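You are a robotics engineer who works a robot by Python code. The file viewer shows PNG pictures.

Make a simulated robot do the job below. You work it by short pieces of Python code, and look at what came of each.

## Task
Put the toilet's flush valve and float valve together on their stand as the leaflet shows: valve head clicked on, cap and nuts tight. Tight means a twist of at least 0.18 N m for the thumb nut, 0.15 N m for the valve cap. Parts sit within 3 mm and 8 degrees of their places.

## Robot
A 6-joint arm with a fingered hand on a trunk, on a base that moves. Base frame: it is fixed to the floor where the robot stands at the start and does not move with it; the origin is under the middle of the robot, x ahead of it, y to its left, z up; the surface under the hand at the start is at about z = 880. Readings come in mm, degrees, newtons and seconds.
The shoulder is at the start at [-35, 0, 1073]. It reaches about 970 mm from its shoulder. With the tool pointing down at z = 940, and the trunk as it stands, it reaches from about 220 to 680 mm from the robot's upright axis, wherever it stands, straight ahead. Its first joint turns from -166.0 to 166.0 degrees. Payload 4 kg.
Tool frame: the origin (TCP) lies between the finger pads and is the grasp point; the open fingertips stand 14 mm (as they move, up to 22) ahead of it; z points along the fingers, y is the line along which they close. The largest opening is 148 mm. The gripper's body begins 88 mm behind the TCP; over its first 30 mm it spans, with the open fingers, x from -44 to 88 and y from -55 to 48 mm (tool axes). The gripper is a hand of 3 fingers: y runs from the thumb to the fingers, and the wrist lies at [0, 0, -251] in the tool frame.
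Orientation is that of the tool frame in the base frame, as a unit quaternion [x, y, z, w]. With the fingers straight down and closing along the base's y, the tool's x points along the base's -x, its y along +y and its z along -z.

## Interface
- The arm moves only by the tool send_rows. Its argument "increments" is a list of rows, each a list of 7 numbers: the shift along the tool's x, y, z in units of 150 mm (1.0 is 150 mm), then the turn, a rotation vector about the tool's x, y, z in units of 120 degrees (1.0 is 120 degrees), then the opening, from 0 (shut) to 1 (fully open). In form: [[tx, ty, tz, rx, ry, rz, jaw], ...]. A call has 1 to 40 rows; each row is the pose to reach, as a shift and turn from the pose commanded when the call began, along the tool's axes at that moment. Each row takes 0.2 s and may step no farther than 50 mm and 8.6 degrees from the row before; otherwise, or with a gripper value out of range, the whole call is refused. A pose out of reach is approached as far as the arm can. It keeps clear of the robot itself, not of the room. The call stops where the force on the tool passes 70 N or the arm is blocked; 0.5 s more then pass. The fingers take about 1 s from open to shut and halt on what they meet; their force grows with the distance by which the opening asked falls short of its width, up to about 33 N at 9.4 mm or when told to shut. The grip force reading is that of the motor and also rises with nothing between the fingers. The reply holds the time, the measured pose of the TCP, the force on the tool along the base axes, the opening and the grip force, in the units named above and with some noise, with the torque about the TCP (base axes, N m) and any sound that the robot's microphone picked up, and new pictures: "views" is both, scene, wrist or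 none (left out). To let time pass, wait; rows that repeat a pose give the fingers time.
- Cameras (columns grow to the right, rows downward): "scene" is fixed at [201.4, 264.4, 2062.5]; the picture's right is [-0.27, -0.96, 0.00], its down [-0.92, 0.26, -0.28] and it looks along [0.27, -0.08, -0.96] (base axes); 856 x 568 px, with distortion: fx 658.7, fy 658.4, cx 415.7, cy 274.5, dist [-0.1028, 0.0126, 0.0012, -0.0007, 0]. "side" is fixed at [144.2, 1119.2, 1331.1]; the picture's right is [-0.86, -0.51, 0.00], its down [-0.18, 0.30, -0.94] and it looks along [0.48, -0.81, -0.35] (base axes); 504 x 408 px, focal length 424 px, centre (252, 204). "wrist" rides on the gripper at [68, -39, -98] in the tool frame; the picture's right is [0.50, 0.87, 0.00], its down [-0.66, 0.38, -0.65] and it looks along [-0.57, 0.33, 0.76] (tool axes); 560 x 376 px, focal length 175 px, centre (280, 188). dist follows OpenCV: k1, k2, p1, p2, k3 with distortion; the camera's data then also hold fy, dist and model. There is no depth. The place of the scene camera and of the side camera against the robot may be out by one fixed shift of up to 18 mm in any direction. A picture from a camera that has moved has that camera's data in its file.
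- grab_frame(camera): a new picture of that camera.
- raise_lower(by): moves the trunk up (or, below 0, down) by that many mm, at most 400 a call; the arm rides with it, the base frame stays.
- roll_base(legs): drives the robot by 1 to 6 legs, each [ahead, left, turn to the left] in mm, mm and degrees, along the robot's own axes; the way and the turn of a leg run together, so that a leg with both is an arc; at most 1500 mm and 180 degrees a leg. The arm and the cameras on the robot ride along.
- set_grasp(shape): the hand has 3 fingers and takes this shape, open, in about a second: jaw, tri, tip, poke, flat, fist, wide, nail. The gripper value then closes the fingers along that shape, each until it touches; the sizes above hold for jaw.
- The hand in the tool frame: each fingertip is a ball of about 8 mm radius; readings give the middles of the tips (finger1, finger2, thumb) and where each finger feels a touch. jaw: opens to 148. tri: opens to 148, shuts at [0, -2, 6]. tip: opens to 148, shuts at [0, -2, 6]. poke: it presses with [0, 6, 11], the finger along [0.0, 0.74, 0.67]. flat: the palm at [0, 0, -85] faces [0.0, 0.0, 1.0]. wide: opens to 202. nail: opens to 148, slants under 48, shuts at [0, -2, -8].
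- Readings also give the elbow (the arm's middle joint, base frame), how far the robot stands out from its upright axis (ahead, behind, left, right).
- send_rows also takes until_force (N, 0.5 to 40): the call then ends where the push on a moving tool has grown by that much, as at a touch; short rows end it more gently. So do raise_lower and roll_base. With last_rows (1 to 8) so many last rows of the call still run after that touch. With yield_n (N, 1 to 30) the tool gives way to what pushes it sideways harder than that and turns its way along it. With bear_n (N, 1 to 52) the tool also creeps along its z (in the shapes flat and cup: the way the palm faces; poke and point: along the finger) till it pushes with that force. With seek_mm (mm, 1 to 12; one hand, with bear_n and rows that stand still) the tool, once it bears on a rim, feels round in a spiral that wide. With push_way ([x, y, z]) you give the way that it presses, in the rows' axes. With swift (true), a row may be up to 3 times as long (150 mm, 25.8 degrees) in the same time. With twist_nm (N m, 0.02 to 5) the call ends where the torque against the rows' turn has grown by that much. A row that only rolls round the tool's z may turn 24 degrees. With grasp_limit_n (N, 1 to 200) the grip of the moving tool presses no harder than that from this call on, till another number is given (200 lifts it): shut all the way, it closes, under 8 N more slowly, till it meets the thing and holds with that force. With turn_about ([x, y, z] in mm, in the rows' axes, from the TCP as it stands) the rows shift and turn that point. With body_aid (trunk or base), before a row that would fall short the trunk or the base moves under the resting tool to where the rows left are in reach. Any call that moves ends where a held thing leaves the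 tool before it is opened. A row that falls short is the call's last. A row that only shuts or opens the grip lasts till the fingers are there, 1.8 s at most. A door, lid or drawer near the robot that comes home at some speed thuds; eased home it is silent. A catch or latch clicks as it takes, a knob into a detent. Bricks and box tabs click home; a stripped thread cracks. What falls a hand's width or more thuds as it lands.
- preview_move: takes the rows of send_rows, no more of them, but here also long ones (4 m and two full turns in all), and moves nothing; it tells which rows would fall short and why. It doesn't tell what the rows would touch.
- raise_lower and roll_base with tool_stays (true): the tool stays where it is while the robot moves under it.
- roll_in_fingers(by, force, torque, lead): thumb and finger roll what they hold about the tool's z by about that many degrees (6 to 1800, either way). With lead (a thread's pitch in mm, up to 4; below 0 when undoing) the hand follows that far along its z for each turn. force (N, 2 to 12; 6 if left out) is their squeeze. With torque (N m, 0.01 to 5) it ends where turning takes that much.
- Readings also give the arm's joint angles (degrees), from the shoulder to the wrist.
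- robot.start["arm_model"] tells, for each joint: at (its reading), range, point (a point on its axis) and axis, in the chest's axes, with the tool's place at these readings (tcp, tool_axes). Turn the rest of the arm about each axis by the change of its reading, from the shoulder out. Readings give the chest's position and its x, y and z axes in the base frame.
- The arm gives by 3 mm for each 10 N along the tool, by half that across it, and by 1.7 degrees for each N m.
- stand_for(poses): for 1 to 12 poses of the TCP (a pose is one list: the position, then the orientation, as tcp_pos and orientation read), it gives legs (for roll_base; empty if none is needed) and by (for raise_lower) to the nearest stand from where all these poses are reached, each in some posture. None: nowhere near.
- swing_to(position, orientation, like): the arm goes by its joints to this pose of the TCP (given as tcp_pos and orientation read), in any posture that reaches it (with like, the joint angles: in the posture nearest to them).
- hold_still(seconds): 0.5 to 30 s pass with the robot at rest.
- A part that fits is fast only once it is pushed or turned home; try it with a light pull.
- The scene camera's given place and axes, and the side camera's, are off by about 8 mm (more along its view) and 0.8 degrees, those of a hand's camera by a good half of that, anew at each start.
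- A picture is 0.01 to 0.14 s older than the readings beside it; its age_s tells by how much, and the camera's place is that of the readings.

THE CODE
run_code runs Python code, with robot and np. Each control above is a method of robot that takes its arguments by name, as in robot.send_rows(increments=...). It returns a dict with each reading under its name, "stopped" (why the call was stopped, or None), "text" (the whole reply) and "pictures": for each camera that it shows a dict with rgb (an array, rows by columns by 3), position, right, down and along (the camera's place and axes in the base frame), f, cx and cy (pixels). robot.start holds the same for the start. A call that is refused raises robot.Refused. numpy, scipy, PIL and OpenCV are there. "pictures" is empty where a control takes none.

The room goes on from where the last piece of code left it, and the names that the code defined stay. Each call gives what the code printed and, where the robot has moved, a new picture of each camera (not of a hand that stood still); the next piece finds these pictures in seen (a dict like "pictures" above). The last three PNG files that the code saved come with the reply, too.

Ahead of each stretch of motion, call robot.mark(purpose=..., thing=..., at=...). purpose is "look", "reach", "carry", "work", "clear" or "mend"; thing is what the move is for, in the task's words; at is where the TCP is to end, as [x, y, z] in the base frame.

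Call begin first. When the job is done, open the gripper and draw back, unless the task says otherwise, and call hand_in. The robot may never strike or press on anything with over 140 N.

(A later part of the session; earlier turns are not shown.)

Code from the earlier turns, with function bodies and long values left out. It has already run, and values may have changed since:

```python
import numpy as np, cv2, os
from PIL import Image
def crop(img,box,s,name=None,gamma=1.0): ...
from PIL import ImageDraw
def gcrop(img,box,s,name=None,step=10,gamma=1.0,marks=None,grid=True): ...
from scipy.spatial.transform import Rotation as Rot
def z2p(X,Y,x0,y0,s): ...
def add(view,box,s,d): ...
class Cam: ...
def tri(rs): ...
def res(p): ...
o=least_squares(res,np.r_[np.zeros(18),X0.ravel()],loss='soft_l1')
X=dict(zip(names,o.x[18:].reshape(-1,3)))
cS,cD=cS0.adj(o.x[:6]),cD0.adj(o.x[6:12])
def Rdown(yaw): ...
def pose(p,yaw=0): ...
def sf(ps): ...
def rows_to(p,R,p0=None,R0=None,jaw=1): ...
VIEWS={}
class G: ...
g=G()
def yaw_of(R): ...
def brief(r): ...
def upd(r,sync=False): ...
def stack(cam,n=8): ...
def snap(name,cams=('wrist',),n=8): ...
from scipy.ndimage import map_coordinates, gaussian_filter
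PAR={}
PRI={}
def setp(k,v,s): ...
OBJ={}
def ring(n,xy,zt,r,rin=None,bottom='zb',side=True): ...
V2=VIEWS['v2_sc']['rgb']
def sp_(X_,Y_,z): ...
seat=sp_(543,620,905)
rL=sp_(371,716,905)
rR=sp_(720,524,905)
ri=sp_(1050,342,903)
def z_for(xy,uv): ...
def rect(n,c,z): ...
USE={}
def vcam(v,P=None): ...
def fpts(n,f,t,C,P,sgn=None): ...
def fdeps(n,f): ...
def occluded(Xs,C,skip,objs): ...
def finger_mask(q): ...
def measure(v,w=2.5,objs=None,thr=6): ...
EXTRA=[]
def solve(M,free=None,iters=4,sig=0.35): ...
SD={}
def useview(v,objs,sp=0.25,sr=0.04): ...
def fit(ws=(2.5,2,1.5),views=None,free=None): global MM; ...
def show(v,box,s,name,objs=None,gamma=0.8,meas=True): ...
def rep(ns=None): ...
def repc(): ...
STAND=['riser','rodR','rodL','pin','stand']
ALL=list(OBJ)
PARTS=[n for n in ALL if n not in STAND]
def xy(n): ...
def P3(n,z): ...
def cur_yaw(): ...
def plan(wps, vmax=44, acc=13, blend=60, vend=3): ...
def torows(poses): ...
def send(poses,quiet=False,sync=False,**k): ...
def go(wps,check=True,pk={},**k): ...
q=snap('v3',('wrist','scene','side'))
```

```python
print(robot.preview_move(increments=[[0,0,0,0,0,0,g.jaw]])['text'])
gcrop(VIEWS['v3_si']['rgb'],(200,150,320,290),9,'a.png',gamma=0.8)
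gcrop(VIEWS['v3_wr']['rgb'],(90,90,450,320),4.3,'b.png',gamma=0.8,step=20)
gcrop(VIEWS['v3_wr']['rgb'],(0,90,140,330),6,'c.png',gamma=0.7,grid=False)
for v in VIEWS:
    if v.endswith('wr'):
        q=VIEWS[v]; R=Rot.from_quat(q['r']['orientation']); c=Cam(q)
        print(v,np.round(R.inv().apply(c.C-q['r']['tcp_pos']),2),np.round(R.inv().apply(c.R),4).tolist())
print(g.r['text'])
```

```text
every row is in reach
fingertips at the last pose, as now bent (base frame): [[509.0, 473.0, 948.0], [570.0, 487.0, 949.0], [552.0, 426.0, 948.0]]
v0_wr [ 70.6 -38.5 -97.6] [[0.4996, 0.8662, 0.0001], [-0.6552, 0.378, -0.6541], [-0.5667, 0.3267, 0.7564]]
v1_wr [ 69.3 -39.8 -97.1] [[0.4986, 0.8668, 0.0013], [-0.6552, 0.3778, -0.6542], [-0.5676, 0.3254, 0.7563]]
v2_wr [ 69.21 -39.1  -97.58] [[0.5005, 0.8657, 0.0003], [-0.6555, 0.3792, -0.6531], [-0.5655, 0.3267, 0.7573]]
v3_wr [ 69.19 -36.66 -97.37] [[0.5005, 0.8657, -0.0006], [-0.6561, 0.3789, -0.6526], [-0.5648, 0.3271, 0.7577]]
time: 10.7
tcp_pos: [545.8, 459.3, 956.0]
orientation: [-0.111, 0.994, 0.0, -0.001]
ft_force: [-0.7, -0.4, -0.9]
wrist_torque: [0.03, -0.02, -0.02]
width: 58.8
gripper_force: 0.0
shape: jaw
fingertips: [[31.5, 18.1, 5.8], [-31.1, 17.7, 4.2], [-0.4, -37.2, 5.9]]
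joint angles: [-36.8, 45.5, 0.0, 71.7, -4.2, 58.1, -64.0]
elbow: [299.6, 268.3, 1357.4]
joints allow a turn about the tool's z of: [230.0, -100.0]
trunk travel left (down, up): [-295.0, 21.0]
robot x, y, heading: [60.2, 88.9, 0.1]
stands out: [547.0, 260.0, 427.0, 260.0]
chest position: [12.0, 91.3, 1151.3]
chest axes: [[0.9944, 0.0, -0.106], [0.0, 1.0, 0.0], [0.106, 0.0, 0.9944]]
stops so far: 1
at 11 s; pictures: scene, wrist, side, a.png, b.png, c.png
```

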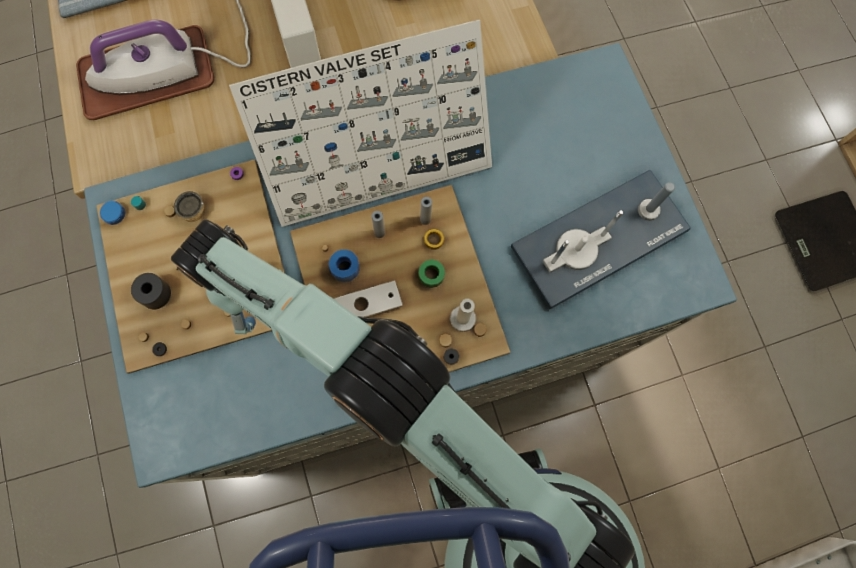

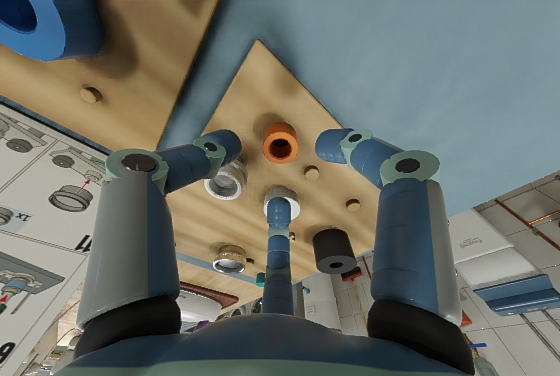

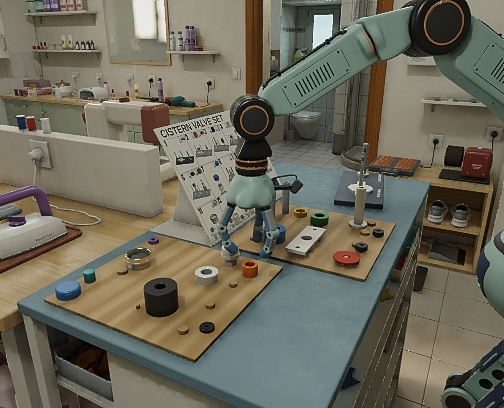

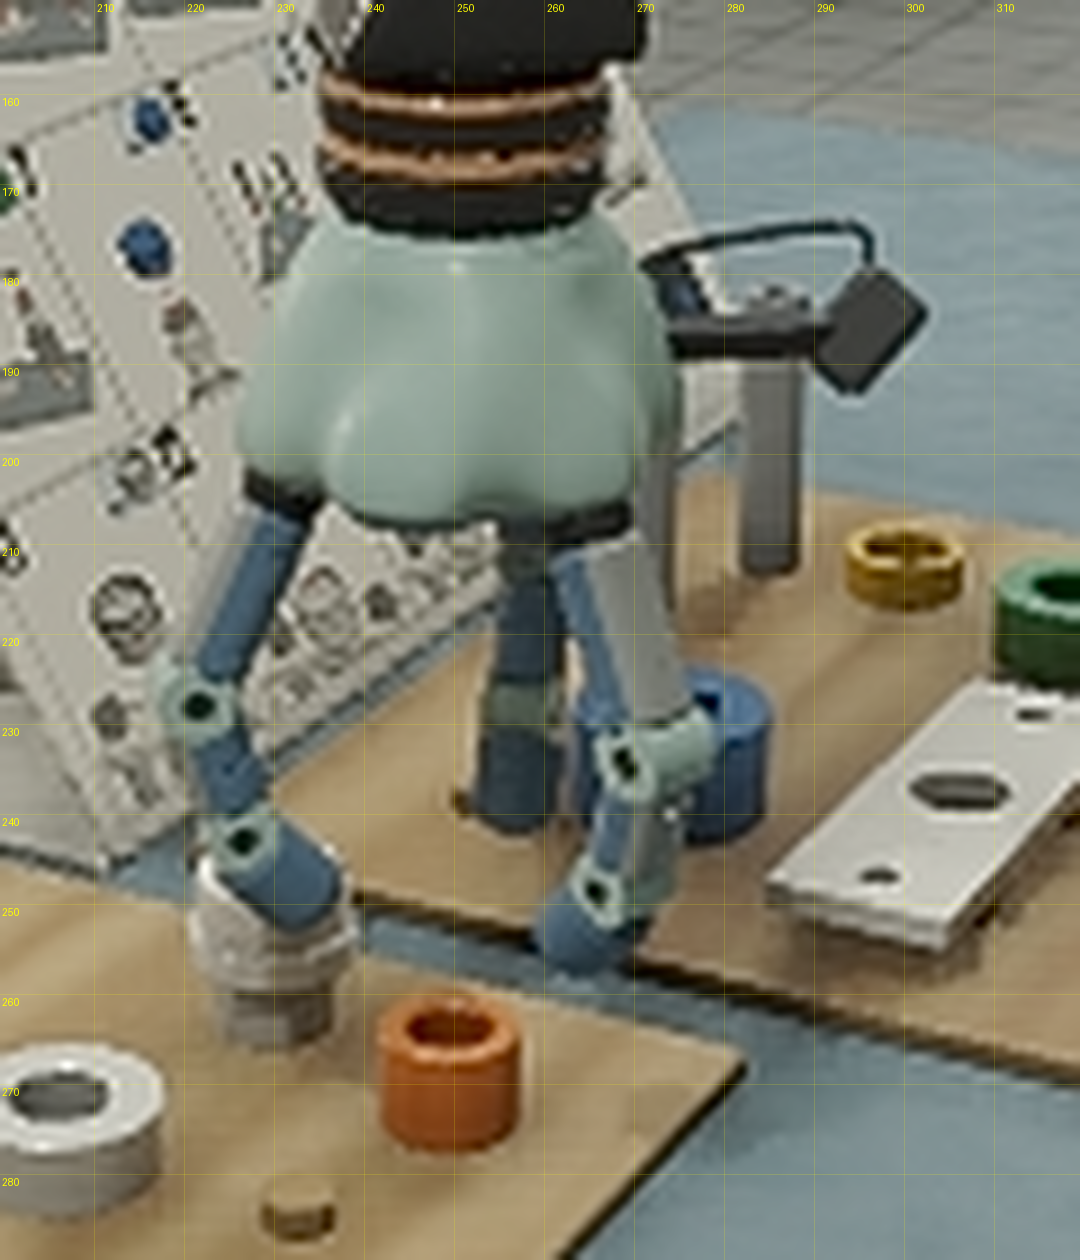

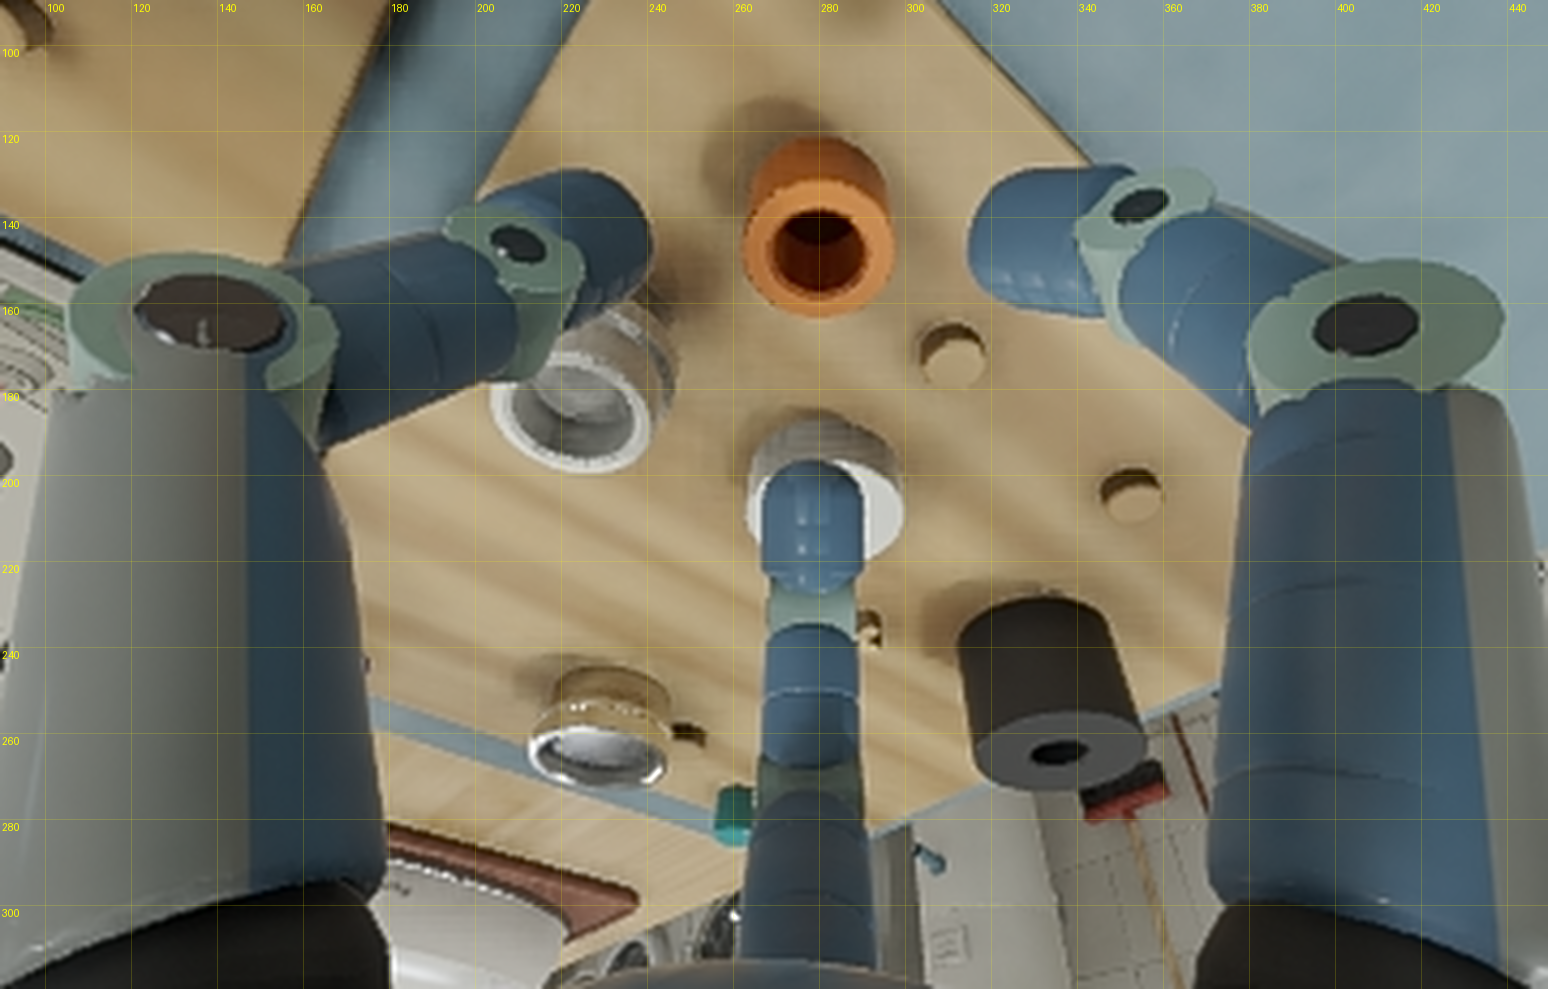

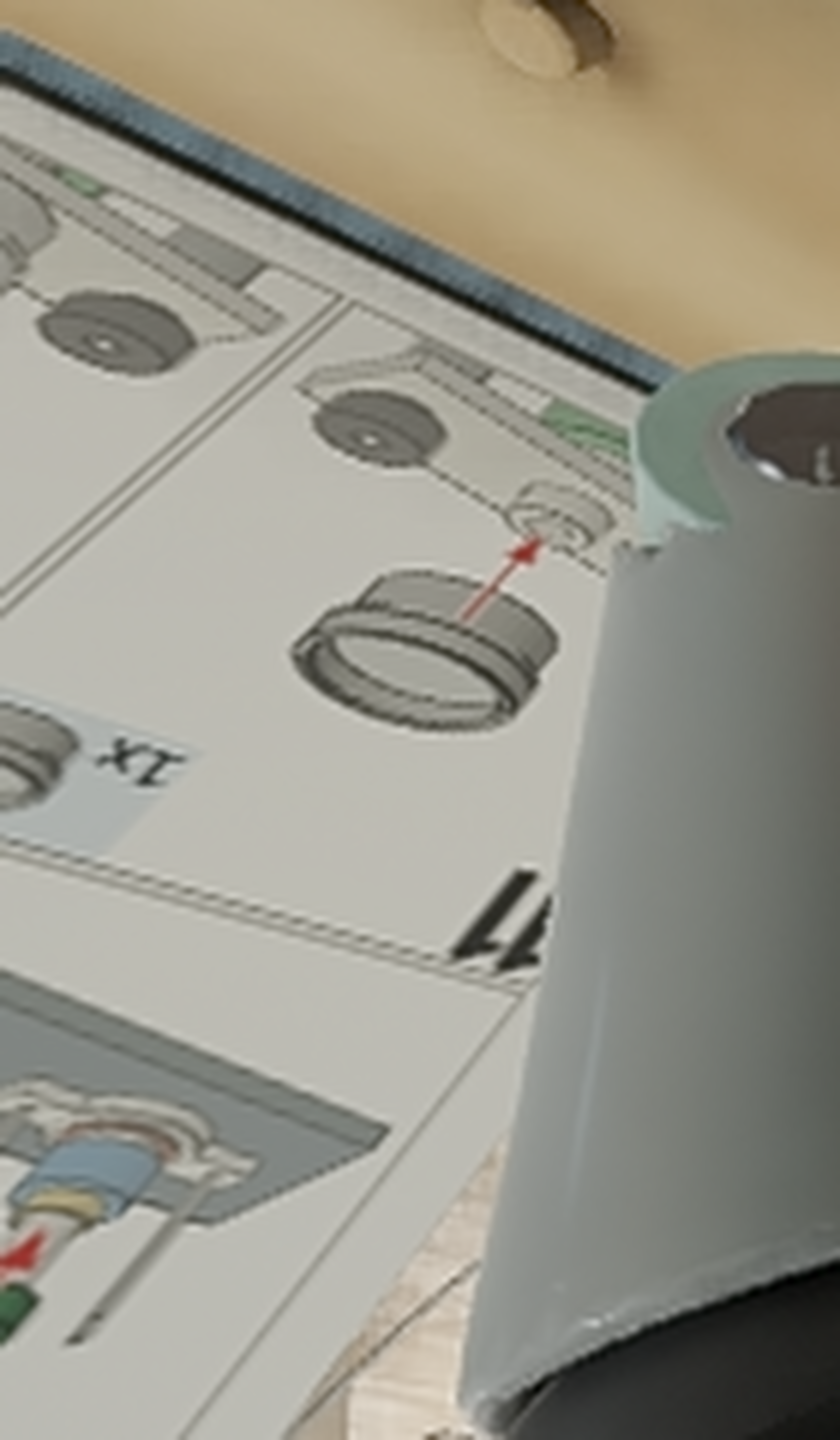

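```python
# mount: given camera pose in the tool frame
RM=np.array([[0.5,0.8660,0.0],[-0.6555,0.3785,-0.6535],[-0.5660,0.3268,0.7569]]); u_,_,vt=np.linalg.svd(RM); RM=u_@vt
TM=np.array([69.5,-38.8,-97.4])
def toolpose(v):   # tool pose implied by the picture's given camera pose (+ per-view correction)
    q=VIEWS[v]; c=Cam(q).adj(np.array([PAR.get(f'{v}{i}',0) for i in range(6)])); R=c.R.T@RM
    return c.C-R@TM,Rot.from_matrix(R)
def camtool(v='v3_wr'):  # calibrated camera in tool frame
    return Cam(VIEWS[v]).copy(C=TM.copy(),R=RM).adj(np.array([PAR[f'wrist{i}'] for i in range(6)]))
rs=np.random.RandomState(0).normal(size=(120,3)); SPH=rs/np.linalg.norm(rs,axis=1)[:,None]
def finger_chain(tip):
    tip=np.array(tip); rho=np.linalg.norm(tip[:2]); u=tip[:2]/rho
    j3=np.interp(rho,[8,37,82],[27,50,80]); z3=np.interp(rho,[8,37,82],[0,-7,-11]); j2=np.interp(rho,[8,37,82],[48,58,68]); z2=np.interp(rho,[8,37,82],[-30,-38,-45])
    return [tip,np.r_[u*j3,z3],np.r_[u*j2,z2],np.r_[u*36,-88]]
def finger_mask(q):
    if 'mask' in q: return q['mask']
    H,W=q['rgb'].shape[:2]; m=np.zeros((H,W),np.uint8)
    if q['cam']=='wrist':
        c=camtool()
        for tip in q['r']['fingertips']:
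            pts=finger_chain(tip); rad=[11,13,14,14]
            for i in range(3):
                for s in np.linspace(0,1,10):
                    w=pts[i]+(pts[i+1]-pts[i])*s
                    if (w-c.C)@c.R[2]<17: continue
                    cv2.fillConvexPoly(m,cv2.convexHull(np.clip(c.proj(w+(rad[i]+(rad[i+1]-rad[i])*s)*SPH),-2000,2000).astype(np.int32)),1)
        m[310:]=1
    for poly in q.get('polys',[]): cv2.fillPoly(m,[np.int32(poly)],1)
    q['mask']=m; return m
for v in VIEWS: VIEWS[v].pop('mask',None)
useview('v3_wr',['orange','head','wring','bfloat','blue','LB','RB'],sp=0.6,sr=0.06)
for v in ('v0_wr','v1_wr','v2_wr'):
    for i in range(6): PRI[f'{v}{i}']=(0,0.6 if i<3 else 0.06)
useview('v3_sc',STAND)
fit((4,3,2,1.5)); repc(); rep(['orange','head','wring','bfloat','riser','pin'])
for v in ('v0_wr','v1_wr','v2_wr','v3_wr'): print(v,np.round([PAR[f'{v}{i}'] for i in range(6)],2),np.round(toolpose(v)[0],1),VIEWS[v]['r']['tcp_pos'],np.round(yaw_of(toolpose(v)[1]),2))
def tipmarks(v):
    c=camtool(); out=[]
    for t in VIEWS[v]['r']['fingertips']:
        t=np.array(t); d=t-c.C; d/=np.linalg.norm(d); a=np.cross(d,[0,0,1]);a/=np.linalg.norm(a);b=np.cross(d,a);th=np.linspace(0,6.28,40)
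        out.append(c.proj(t+8*(np.outer(np.cos(th),a)+np.outer(np.sin(th),b))))
    return out
gcrop(VIEWS['v3_wr']['rgb'],(190,110,370,240),8,'a.png',gamma=0.8,marks=tipmarks('v3_wr'),grid=False)
show('v3_wr',(190,110,370,280),8,'b.png')
Image.fromarray((VIEWS['v3_wr']['rgb']*(1-0.5*VIEWS['v3_wr']['mask'][...,None])).astype(np.uint8)).save('c.png')
```

```text
fit 4 (6869, np.float64(0.19893155034152774)); fit 3 (6824, np.float64(0.18469999971554235)); fit 2 (6822, np.float64(0.17126856795586318)); fit 1.5 (6682, np.float64(0.16435332485856546)); 
scene ['0.23(2.33)', '-5.40(2.51)', '14.00(2.26)', '0.20(0.06)', '-0.21(0.06)', '1.00(0.11)']
side ['-6.31(2.30)', '3.05(2.01)', '12.34(2.27)', '0.35(0.04)', '-0.32(0.12)', '-0.05(0.05)']
wrist ['1.12(2.14)', '-0.79(2.10)', '2.73(2.01)', '-0.01(0.05)', '0.55(0.08)', '0.30(0.10)']
{'zb': (np.float64(885.5), np.float64(1.9)), 'zs': (np.float64(896.5), np.float64(1.9)), 'zseat': (np.float64(907.3), np.float64(1.9)), 'zfl': (np.float64(909.3), np.float64(1.9))}
orange x=543.0(2.2) y=460.7(2.3) z=908.5(1.9) r=15.8(0.1) ri=9.6(0.1)
head x=602.9(2.3) y=442.3(2.4) z=924.2(1.9) r=17.9(0.1) ri=13.1(0.1)
wring x=606.6(2.2) y=521.8(2.4) z=902.4(1.9) r=22.9(0.1) ri=11.4(0.1)
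bfloat x=617.5(2.3) y=641.2(2.4) z=929.2(1.9) r=28.7(0.1) ri=9.6(0.1)
riser x=537.7(2.8) y=-293.9(2.7) z=1011.8(1.9) r=8.5(0.1) rf=19.4(0.1)
pin x=497.5(2.6) y=-133.3(2.5) z=961.0(1.9) r=5.5(0.1) rf=37.9(0.1)
v0_wr [-0.51 -0.15 -0.85 -0.    0.05  0.03] [ 329.4  101.8 1204.3] [330.7, 102.4, 1203.5] [-0.04 -0.07 -0.03]
v1_wr [ 0.25  0.24  0.5  -0.03 -0.03  0.03] [ 329.6  101.7 1272.6] [329.0, 102.4, 1273.1] [-0.06 -0.05 -0.05]
v2_wr [ 0.26  0.02  0.12  0.02 -0.   -0.07] [ 388.6  192.4 1274.5] [388.4, 192.4, 1274.4] [-0.02 -0.2   0.02]
v3_wr [ 0.04 -0.15  0.34  0.01 -0.01  0.02] [545.5 461.6 955.5] [545.8, 459.3, 956.0] [12.8   0.17 -0.03]
at 11 s; pictures: a.png, b.png, c.png
```

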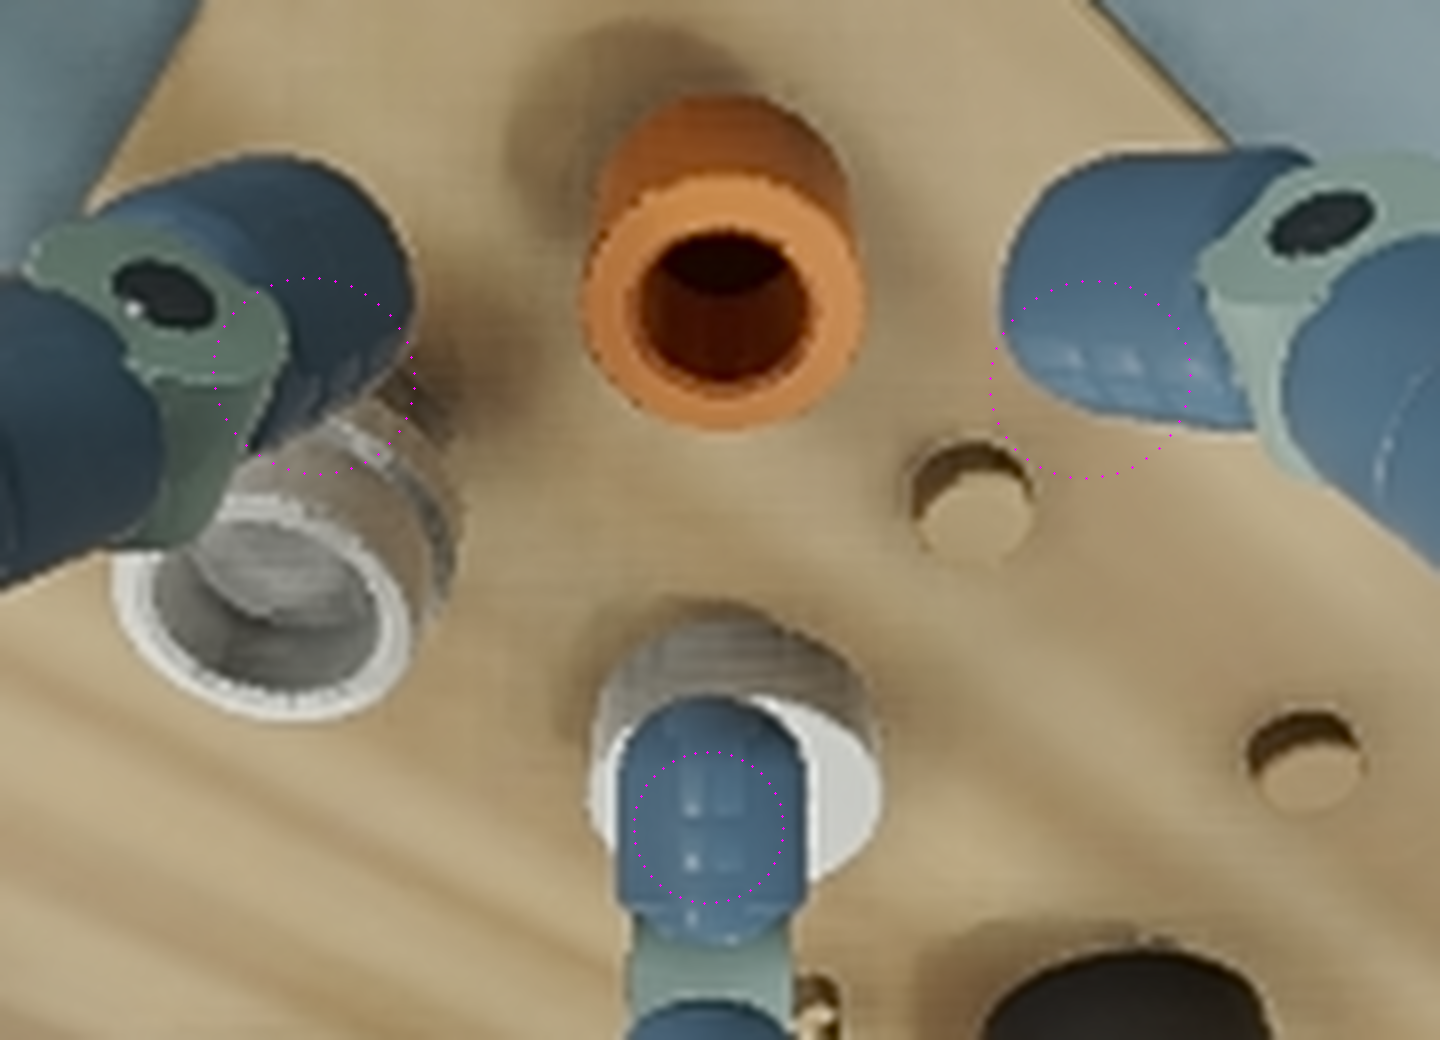

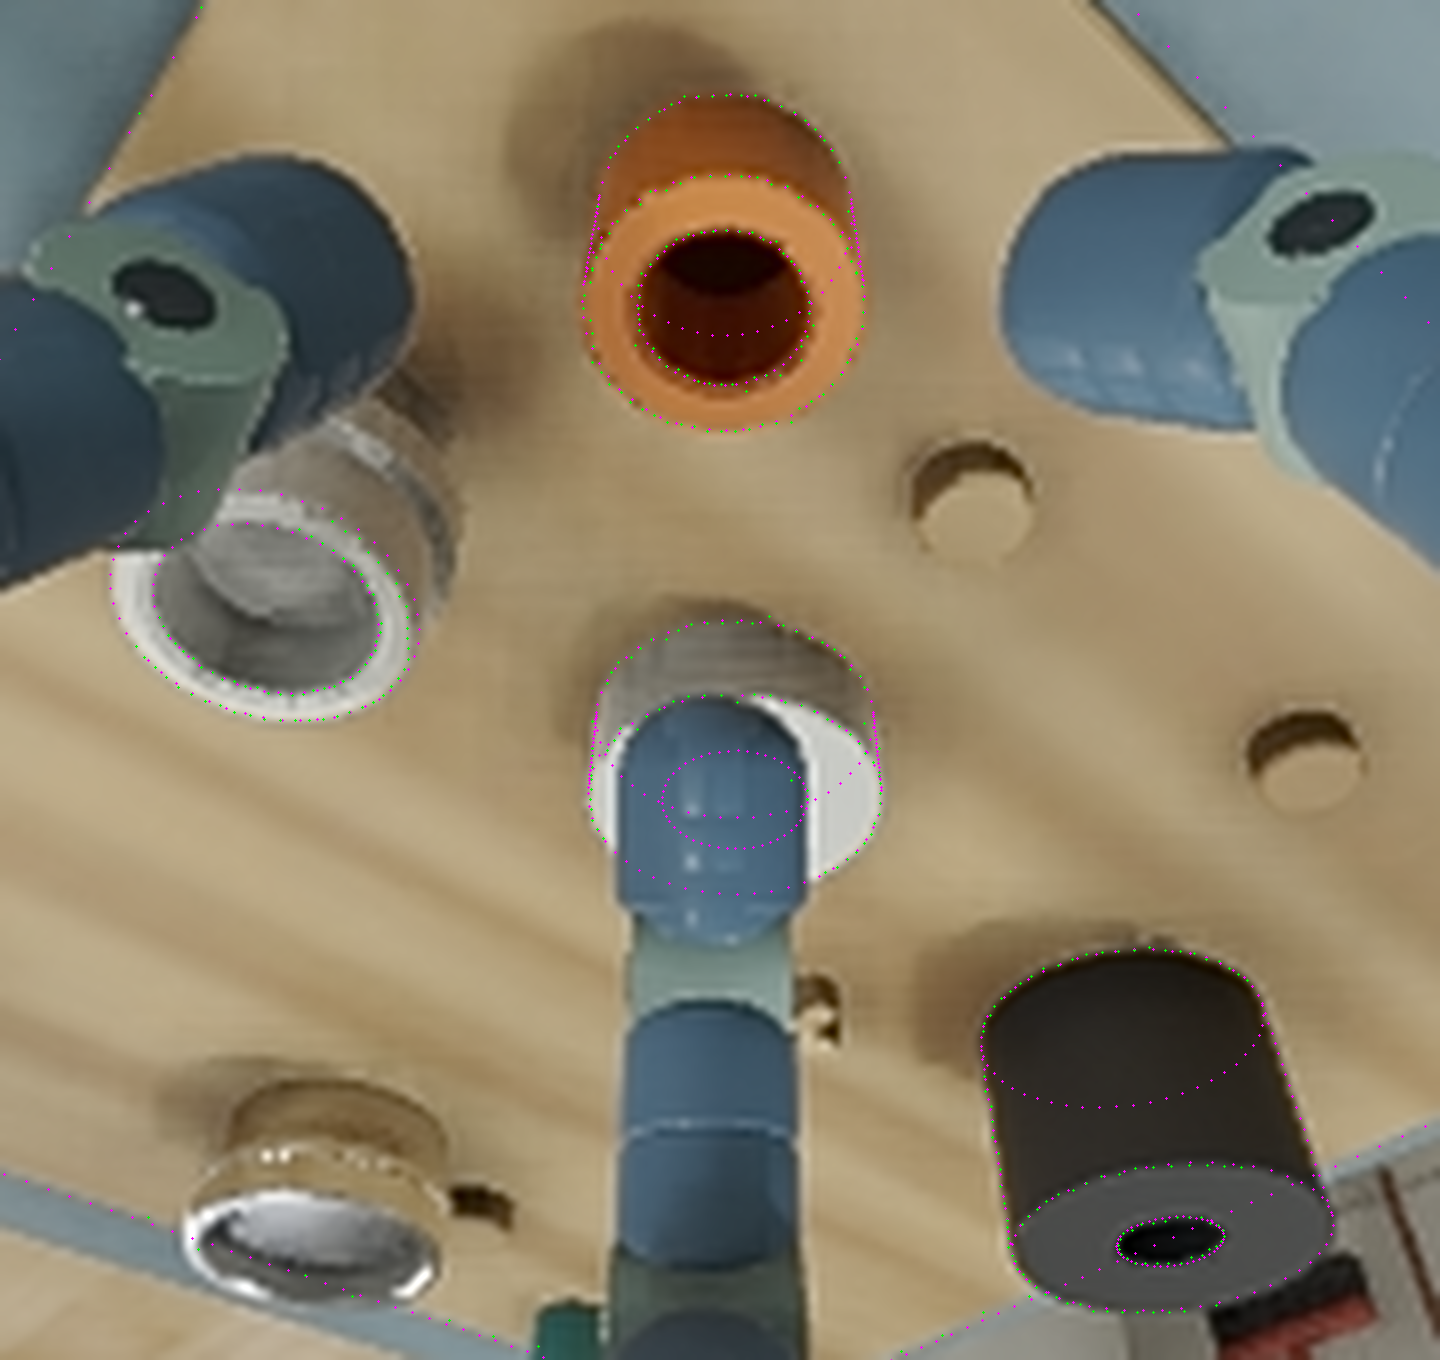

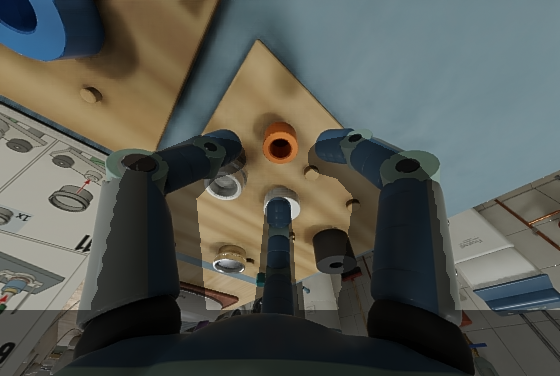

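```python
def tipmarks_fixed(v,vw,rad=8):
    c=vcam(v); p,R=toolpose(vw); out=[]
    for t in VIEWS[vw]['r']['fingertips']:
        t=p+R.apply(t); d=t-c.C; d/=np.linalg.norm(d); a=np.cross(d,[0,0,1]);a/=np.linalg.norm(a);b=np.cross(d,a);th=np.linspace(0,6.28,40)
        out.append(c.proj(t+rad*(np.outer(np.cos(th),a)+np.outer(np.sin(th),b))))
    return out
def multi(ims,name,cols=2):
    w=max(i.width for i in ims);h=max(i.height for i in ims); rows=(len(ims)+cols-1)//cols
    M=Image.new('RGB',(w*cols,h*rows))
    for k,i in enumerate(ims): M.paste(i,((k%cols)*w,(k//cols)*h))
    M.save(name)
ims=[]
for k in range(4):
    mk=tipmarks_fixed(f'v{k}_si',f'v{k}_wr'); c=np.mean([m.mean(0) for m in mk],0).astype(int)
    ims.append(gcrop(VIEWS[f'v{k}_si']['rgb'],(c[0]-46,c[1]-30,c[0]+50,c[1]+15),8,None,gamma=0.8,marks=mk,grid=False))
multi(ims,'a.png')
ims=[]
for k in range(4):
    mk=tipmarks_fixed(f'v{k}_sc',f'v{k}_wr'); c=mk[0].mean(0).astype(int)
    ims.append(gcrop(VIEWS[f'v{k}_sc']['rgb'],(c[0]-25,c[1]-25,c[0]+25,c[1]+20),8,None,gamma=0.8,marks=mk,grid=False))
    c=mk[1].mean(0).astype(int)
    ims.append(gcrop(VIEWS[f'v{k}_sc']['rgb'],(c[0]-25,c[1]-25,c[0]+25,c[1]+20),8,None,gamma=0.8,marks=mk,grid=False))
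multi(ims,'b.png',4)
gcrop(VIEWS['v2_wr']['rgb'],(90,70,470,280),4,'c.png',gamma=0.8,marks=tipmarks('v2_wr'),grid=False)
```

```text
at 11 s; pictures: a.png, b.png, c.png
```

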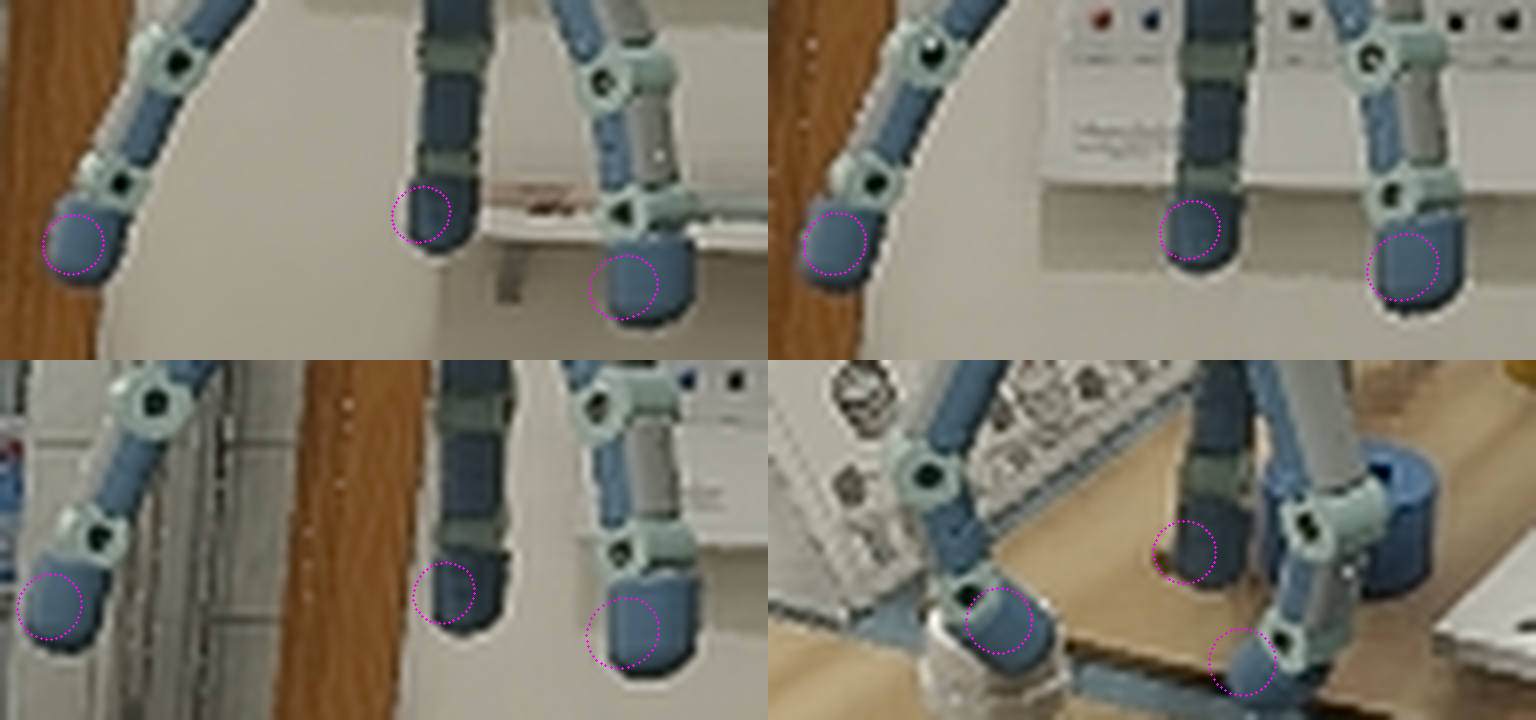

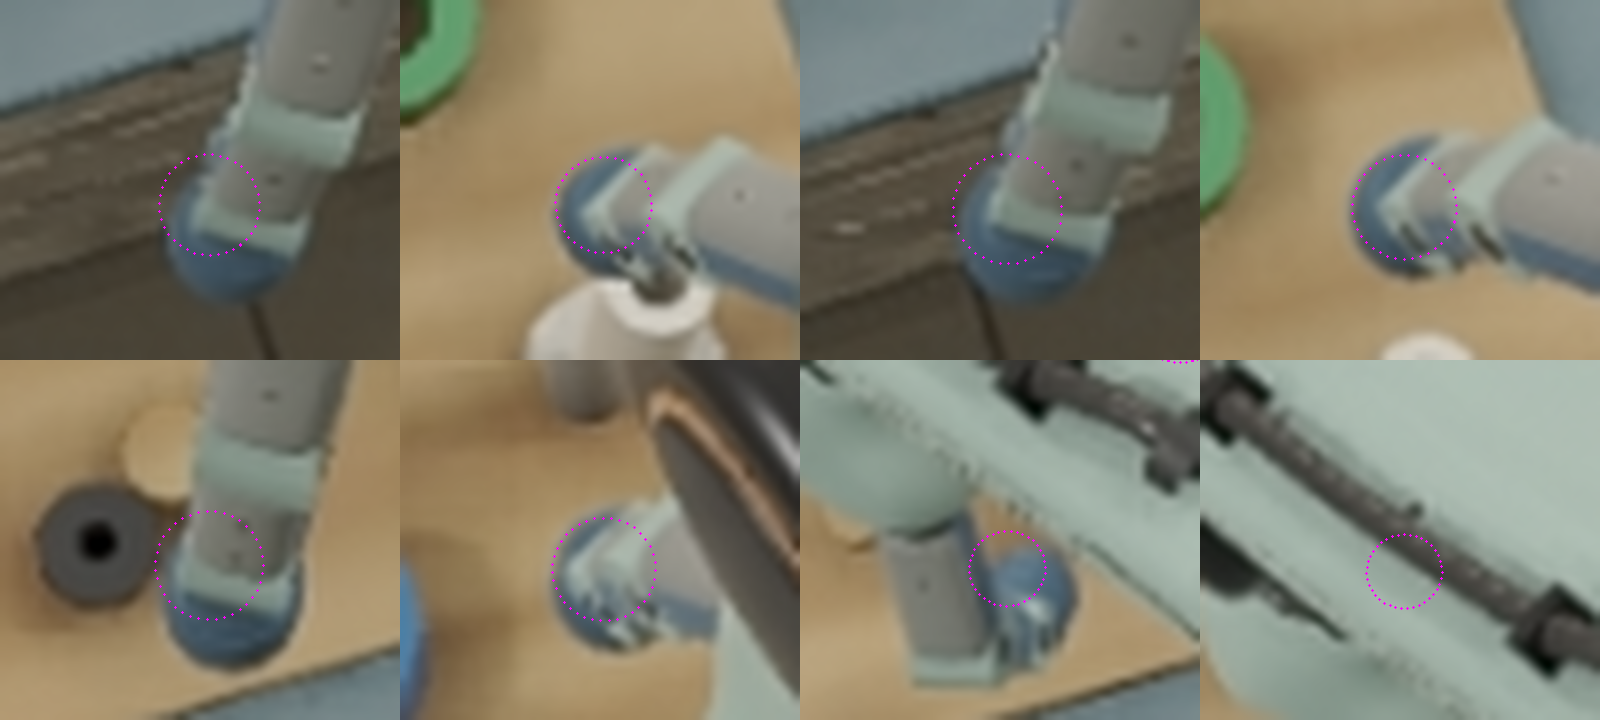

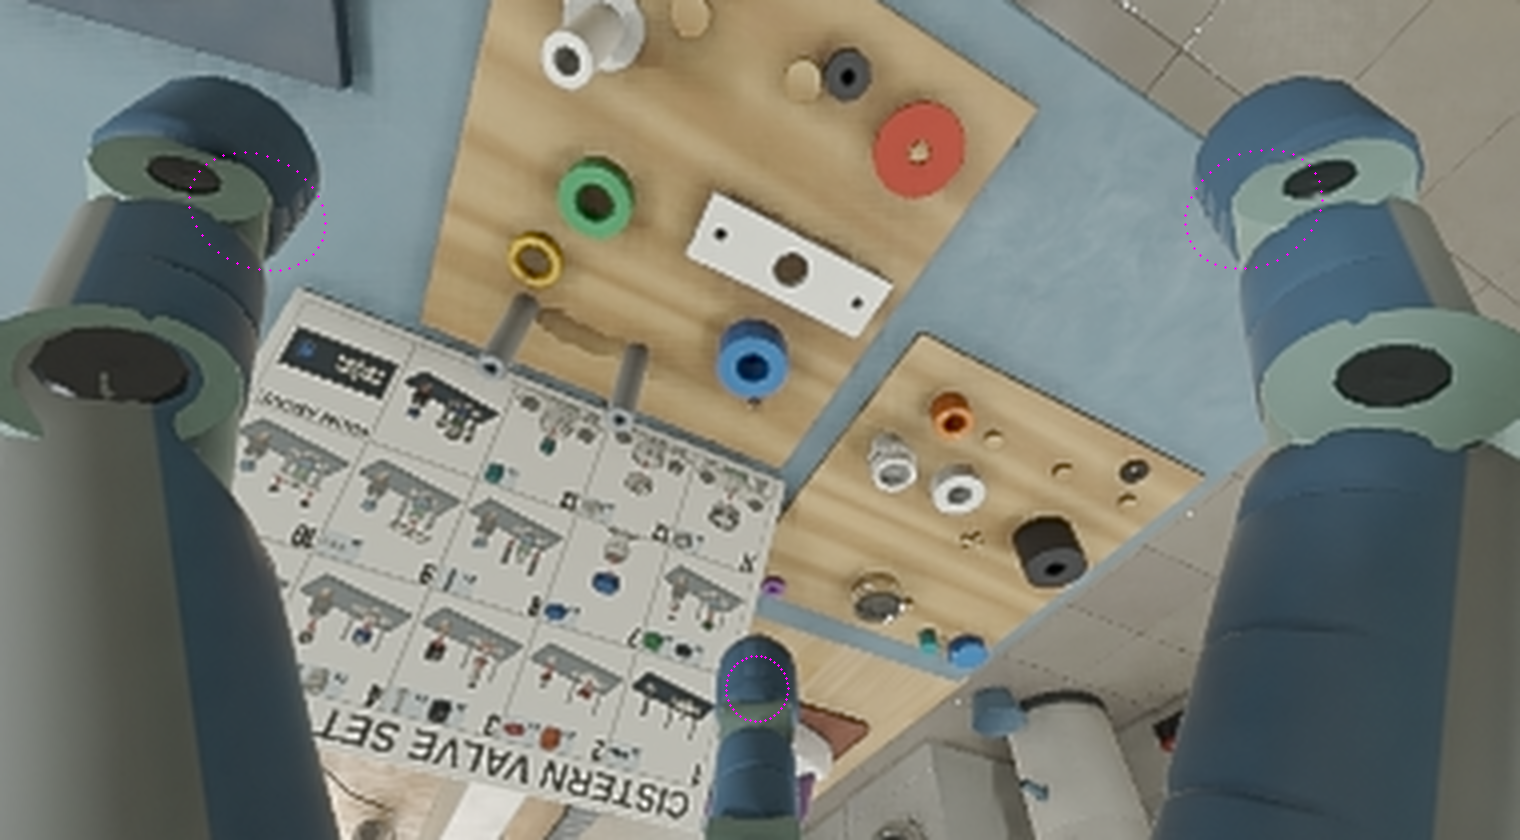

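```python
def gray(a): return np.asarray(a,np.float32).mean(2)
for k in (1,2,3):
    print('side shift',k,cv2.phaseCorrelate(gray(VIEWS['v0_si']['rgb'])[0:140,0:340].astype(np.float64),gray(VIEWS[f'v{k}_si']['rgb'])[0:140,0:340].astype(np.float64))[0] if k<3 else '',
      'scene',cv2.phaseCorrelate(gray(VIEWS['v0_sc']['rgb'])[0:170].astype(np.float64),gray(VIEWS[f'v{k}_sc']['rgb'])[0:170].astype(np.float64))[0])
ims=[]
for k,b in enumerate([(368,55,468,115),(368,25,468,85),(330,25,430,85),(200,205,300,265)]):
    ims.append(gcrop(VIEWS[f'v{k}_si']['rgb'],b,8,None,gamma=0.8,marks=tipmarks_fixed(f'v{k}_si',f'v{k}_wr')))
multi(ims,'a.png')
```

```text
side shift 1 (-0.011210202515002265, 0.00477410899860331) scene (0.0035051975850706185, -0.0005961724500451737)
side shift 2 (-0.009458204637070367, 0.005375368647122514) scene (-0.001372463716791117, -0.0017407939892706281)
side shift 3  scene (-0.005024317952347701, -0.00032215869040896905)
at 11 s; pictures: a.png
```

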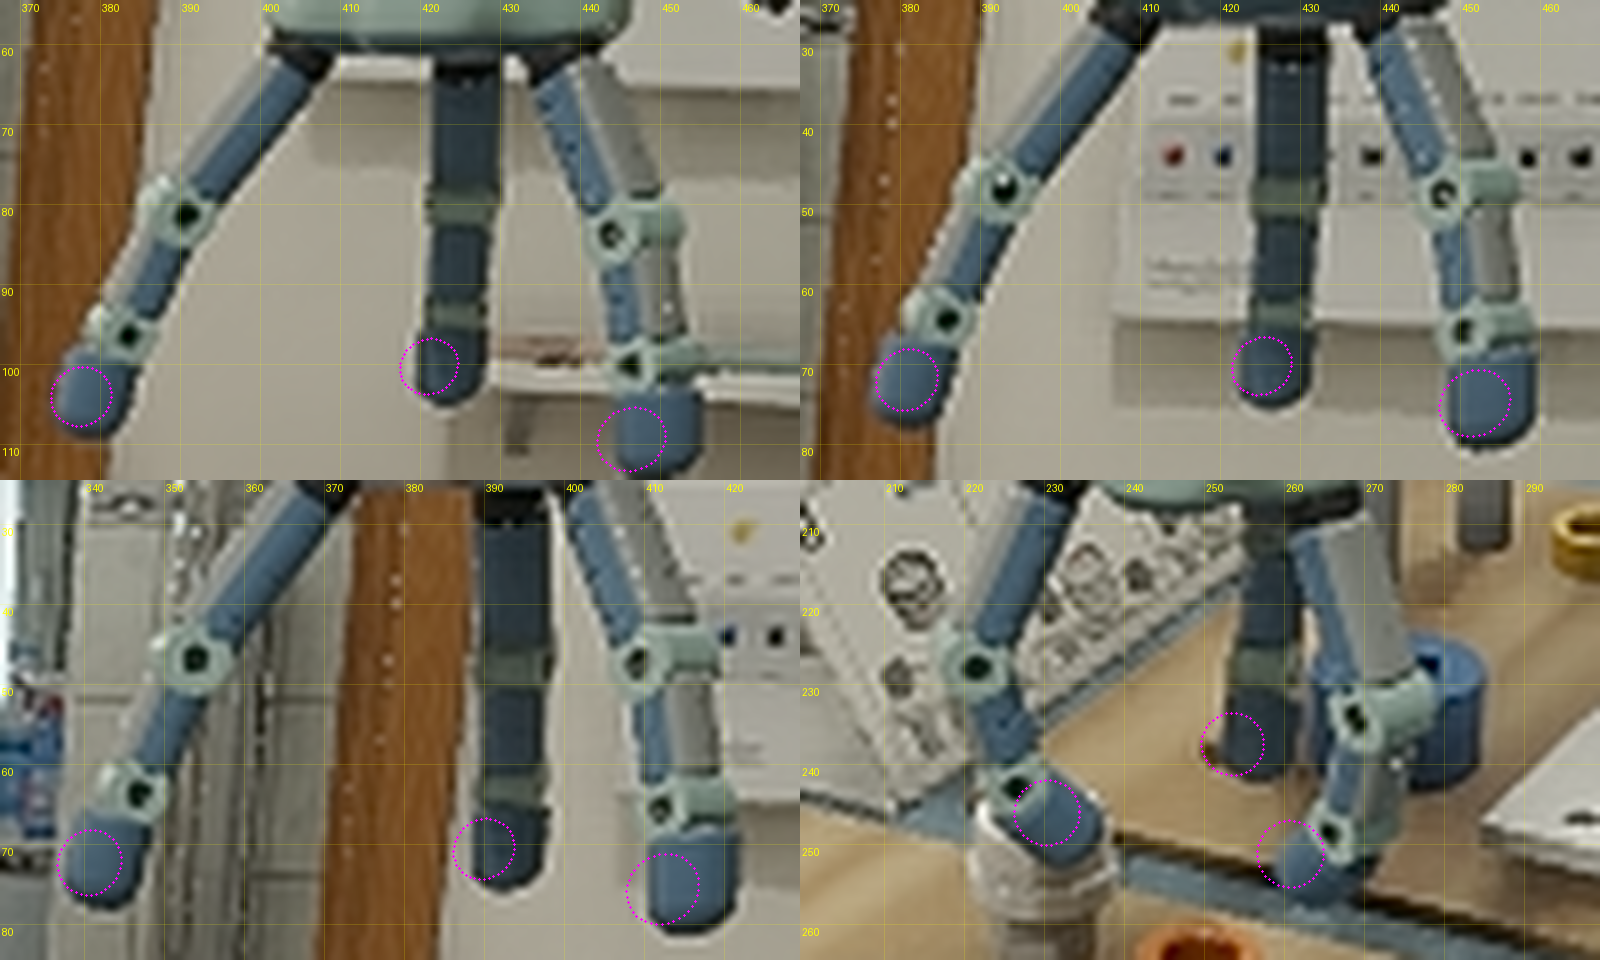

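```python
PRI['wrist0']=(1.1,0.6);PRI['wrist1']=(4.5,0.8);PRI['wrist2']=(5.0,1.2)
print(solve(MM)); fit((2,1.5)); repc(); rep(['orange','head','riser','pin','red'])
def synccam(v):
    p,R=toolpose(v); g.P=p; return p
print(synccam('v3_wr'))
zt=PAR['orange.z']-2.5
ps=plan([(P3('orange',935),13,56,15),(P3('orange',zt),13,50)],vmax=25,acc=8)
ps+= [(ps[-1][0],ps[-1][1],0,13)]
r=send(ps,grasp_limit_n=14)
q=snap('v4'); print(toolpose('v4_wr')[0],g.P)
gcrop(q['rgb'],(190,110,370,240),8,'a.png',gamma=0.8,marks=tipmarks('v4_wr'),grid=False)
```

```text
(6682, np.float64(0.16371559406812258))
fit 2 (6799, np.float64(0.16760536356323424)); fit 1.5 (6687, np.float64(0.1630055812542331)); 
scene ['-3.32(1.29)', '-9.02(1.43)', '13.19(1.55)', '0.20(0.06)', '-0.16(0.06)', '1.12(0.10)']
side ['-9.92(1.85)', '2.38(1.25)', '10.31(1.59)', '0.35(0.04)', '-0.21(0.10)', '-0.01(0.05)']
wrist ['1.14(0.59)', '4.13(0.77)', '5.22(1.09)', '-0.02(0.04)', '0.45(0.08)', '0.38(0.09)']
{'zb': (np.float64(886.6), np.float64(1.1)), 'zs': (np.float64(897.4), np.float64(1.2)), 'zseat': (np.float64(908.2), np.float64(1.3)), 'zfl': (np.float64(910.2), np.float64(1.2))}
orange x=546.8(1.0) y=464.3(1.0) z=909.6(1.1) r=15.9(0.1) ri=9.6(0.1)
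head x=606.7(1.0) y=446.1(1.0) z=925.2(1.1) r=18.0(0.1) ri=13.2(0.1)
riser x=543.2(1.5) y=-290.8(1.2) z=1012.7(1.1) r=8.5(0.1) rf=19.4(0.1)
pin x=502.6(1.3) y=-130.1(1.1) z=962.1(1.2) r=5.5(0.1) rf=38.0(0.1)
red x=396.1(0.9) y=311.2(0.8) z=897.4(1.1) r=28.8(0.1)
[545.56128502 461.39046537 955.4424642 ]
t=13.4 p=[545.5, 463.7, 904.7] ypr=[12.74, 0.11, -0.01] F=[0.6, -1.3, -0.4] T=[-0.01, -0.03, 0.04] w=30.0 gf=14.7 stop=None
   tips [[16.1, 9.6, 5.3], [-17.7, 10.5, 5.2], [-0.1, -23.8, 4.5]] j [-36.7, 49.9, 0.0, 71.9, -4.5, 53.4, -63.6] {'touch': [[12.1, 6.3, 5.4], [-14.7, 6.7, 4.7], [-0.9, -17.1, 5.1]], "joints allow a turn about the tool's z of": [230.0, -100.0], 'stops so far': 1}
[546.15522702 463.89370989 906.75919413] [546.79969133 464.29912174 907.06536936]
at 13 s; pictures: scene, wrist, side, a.png
```

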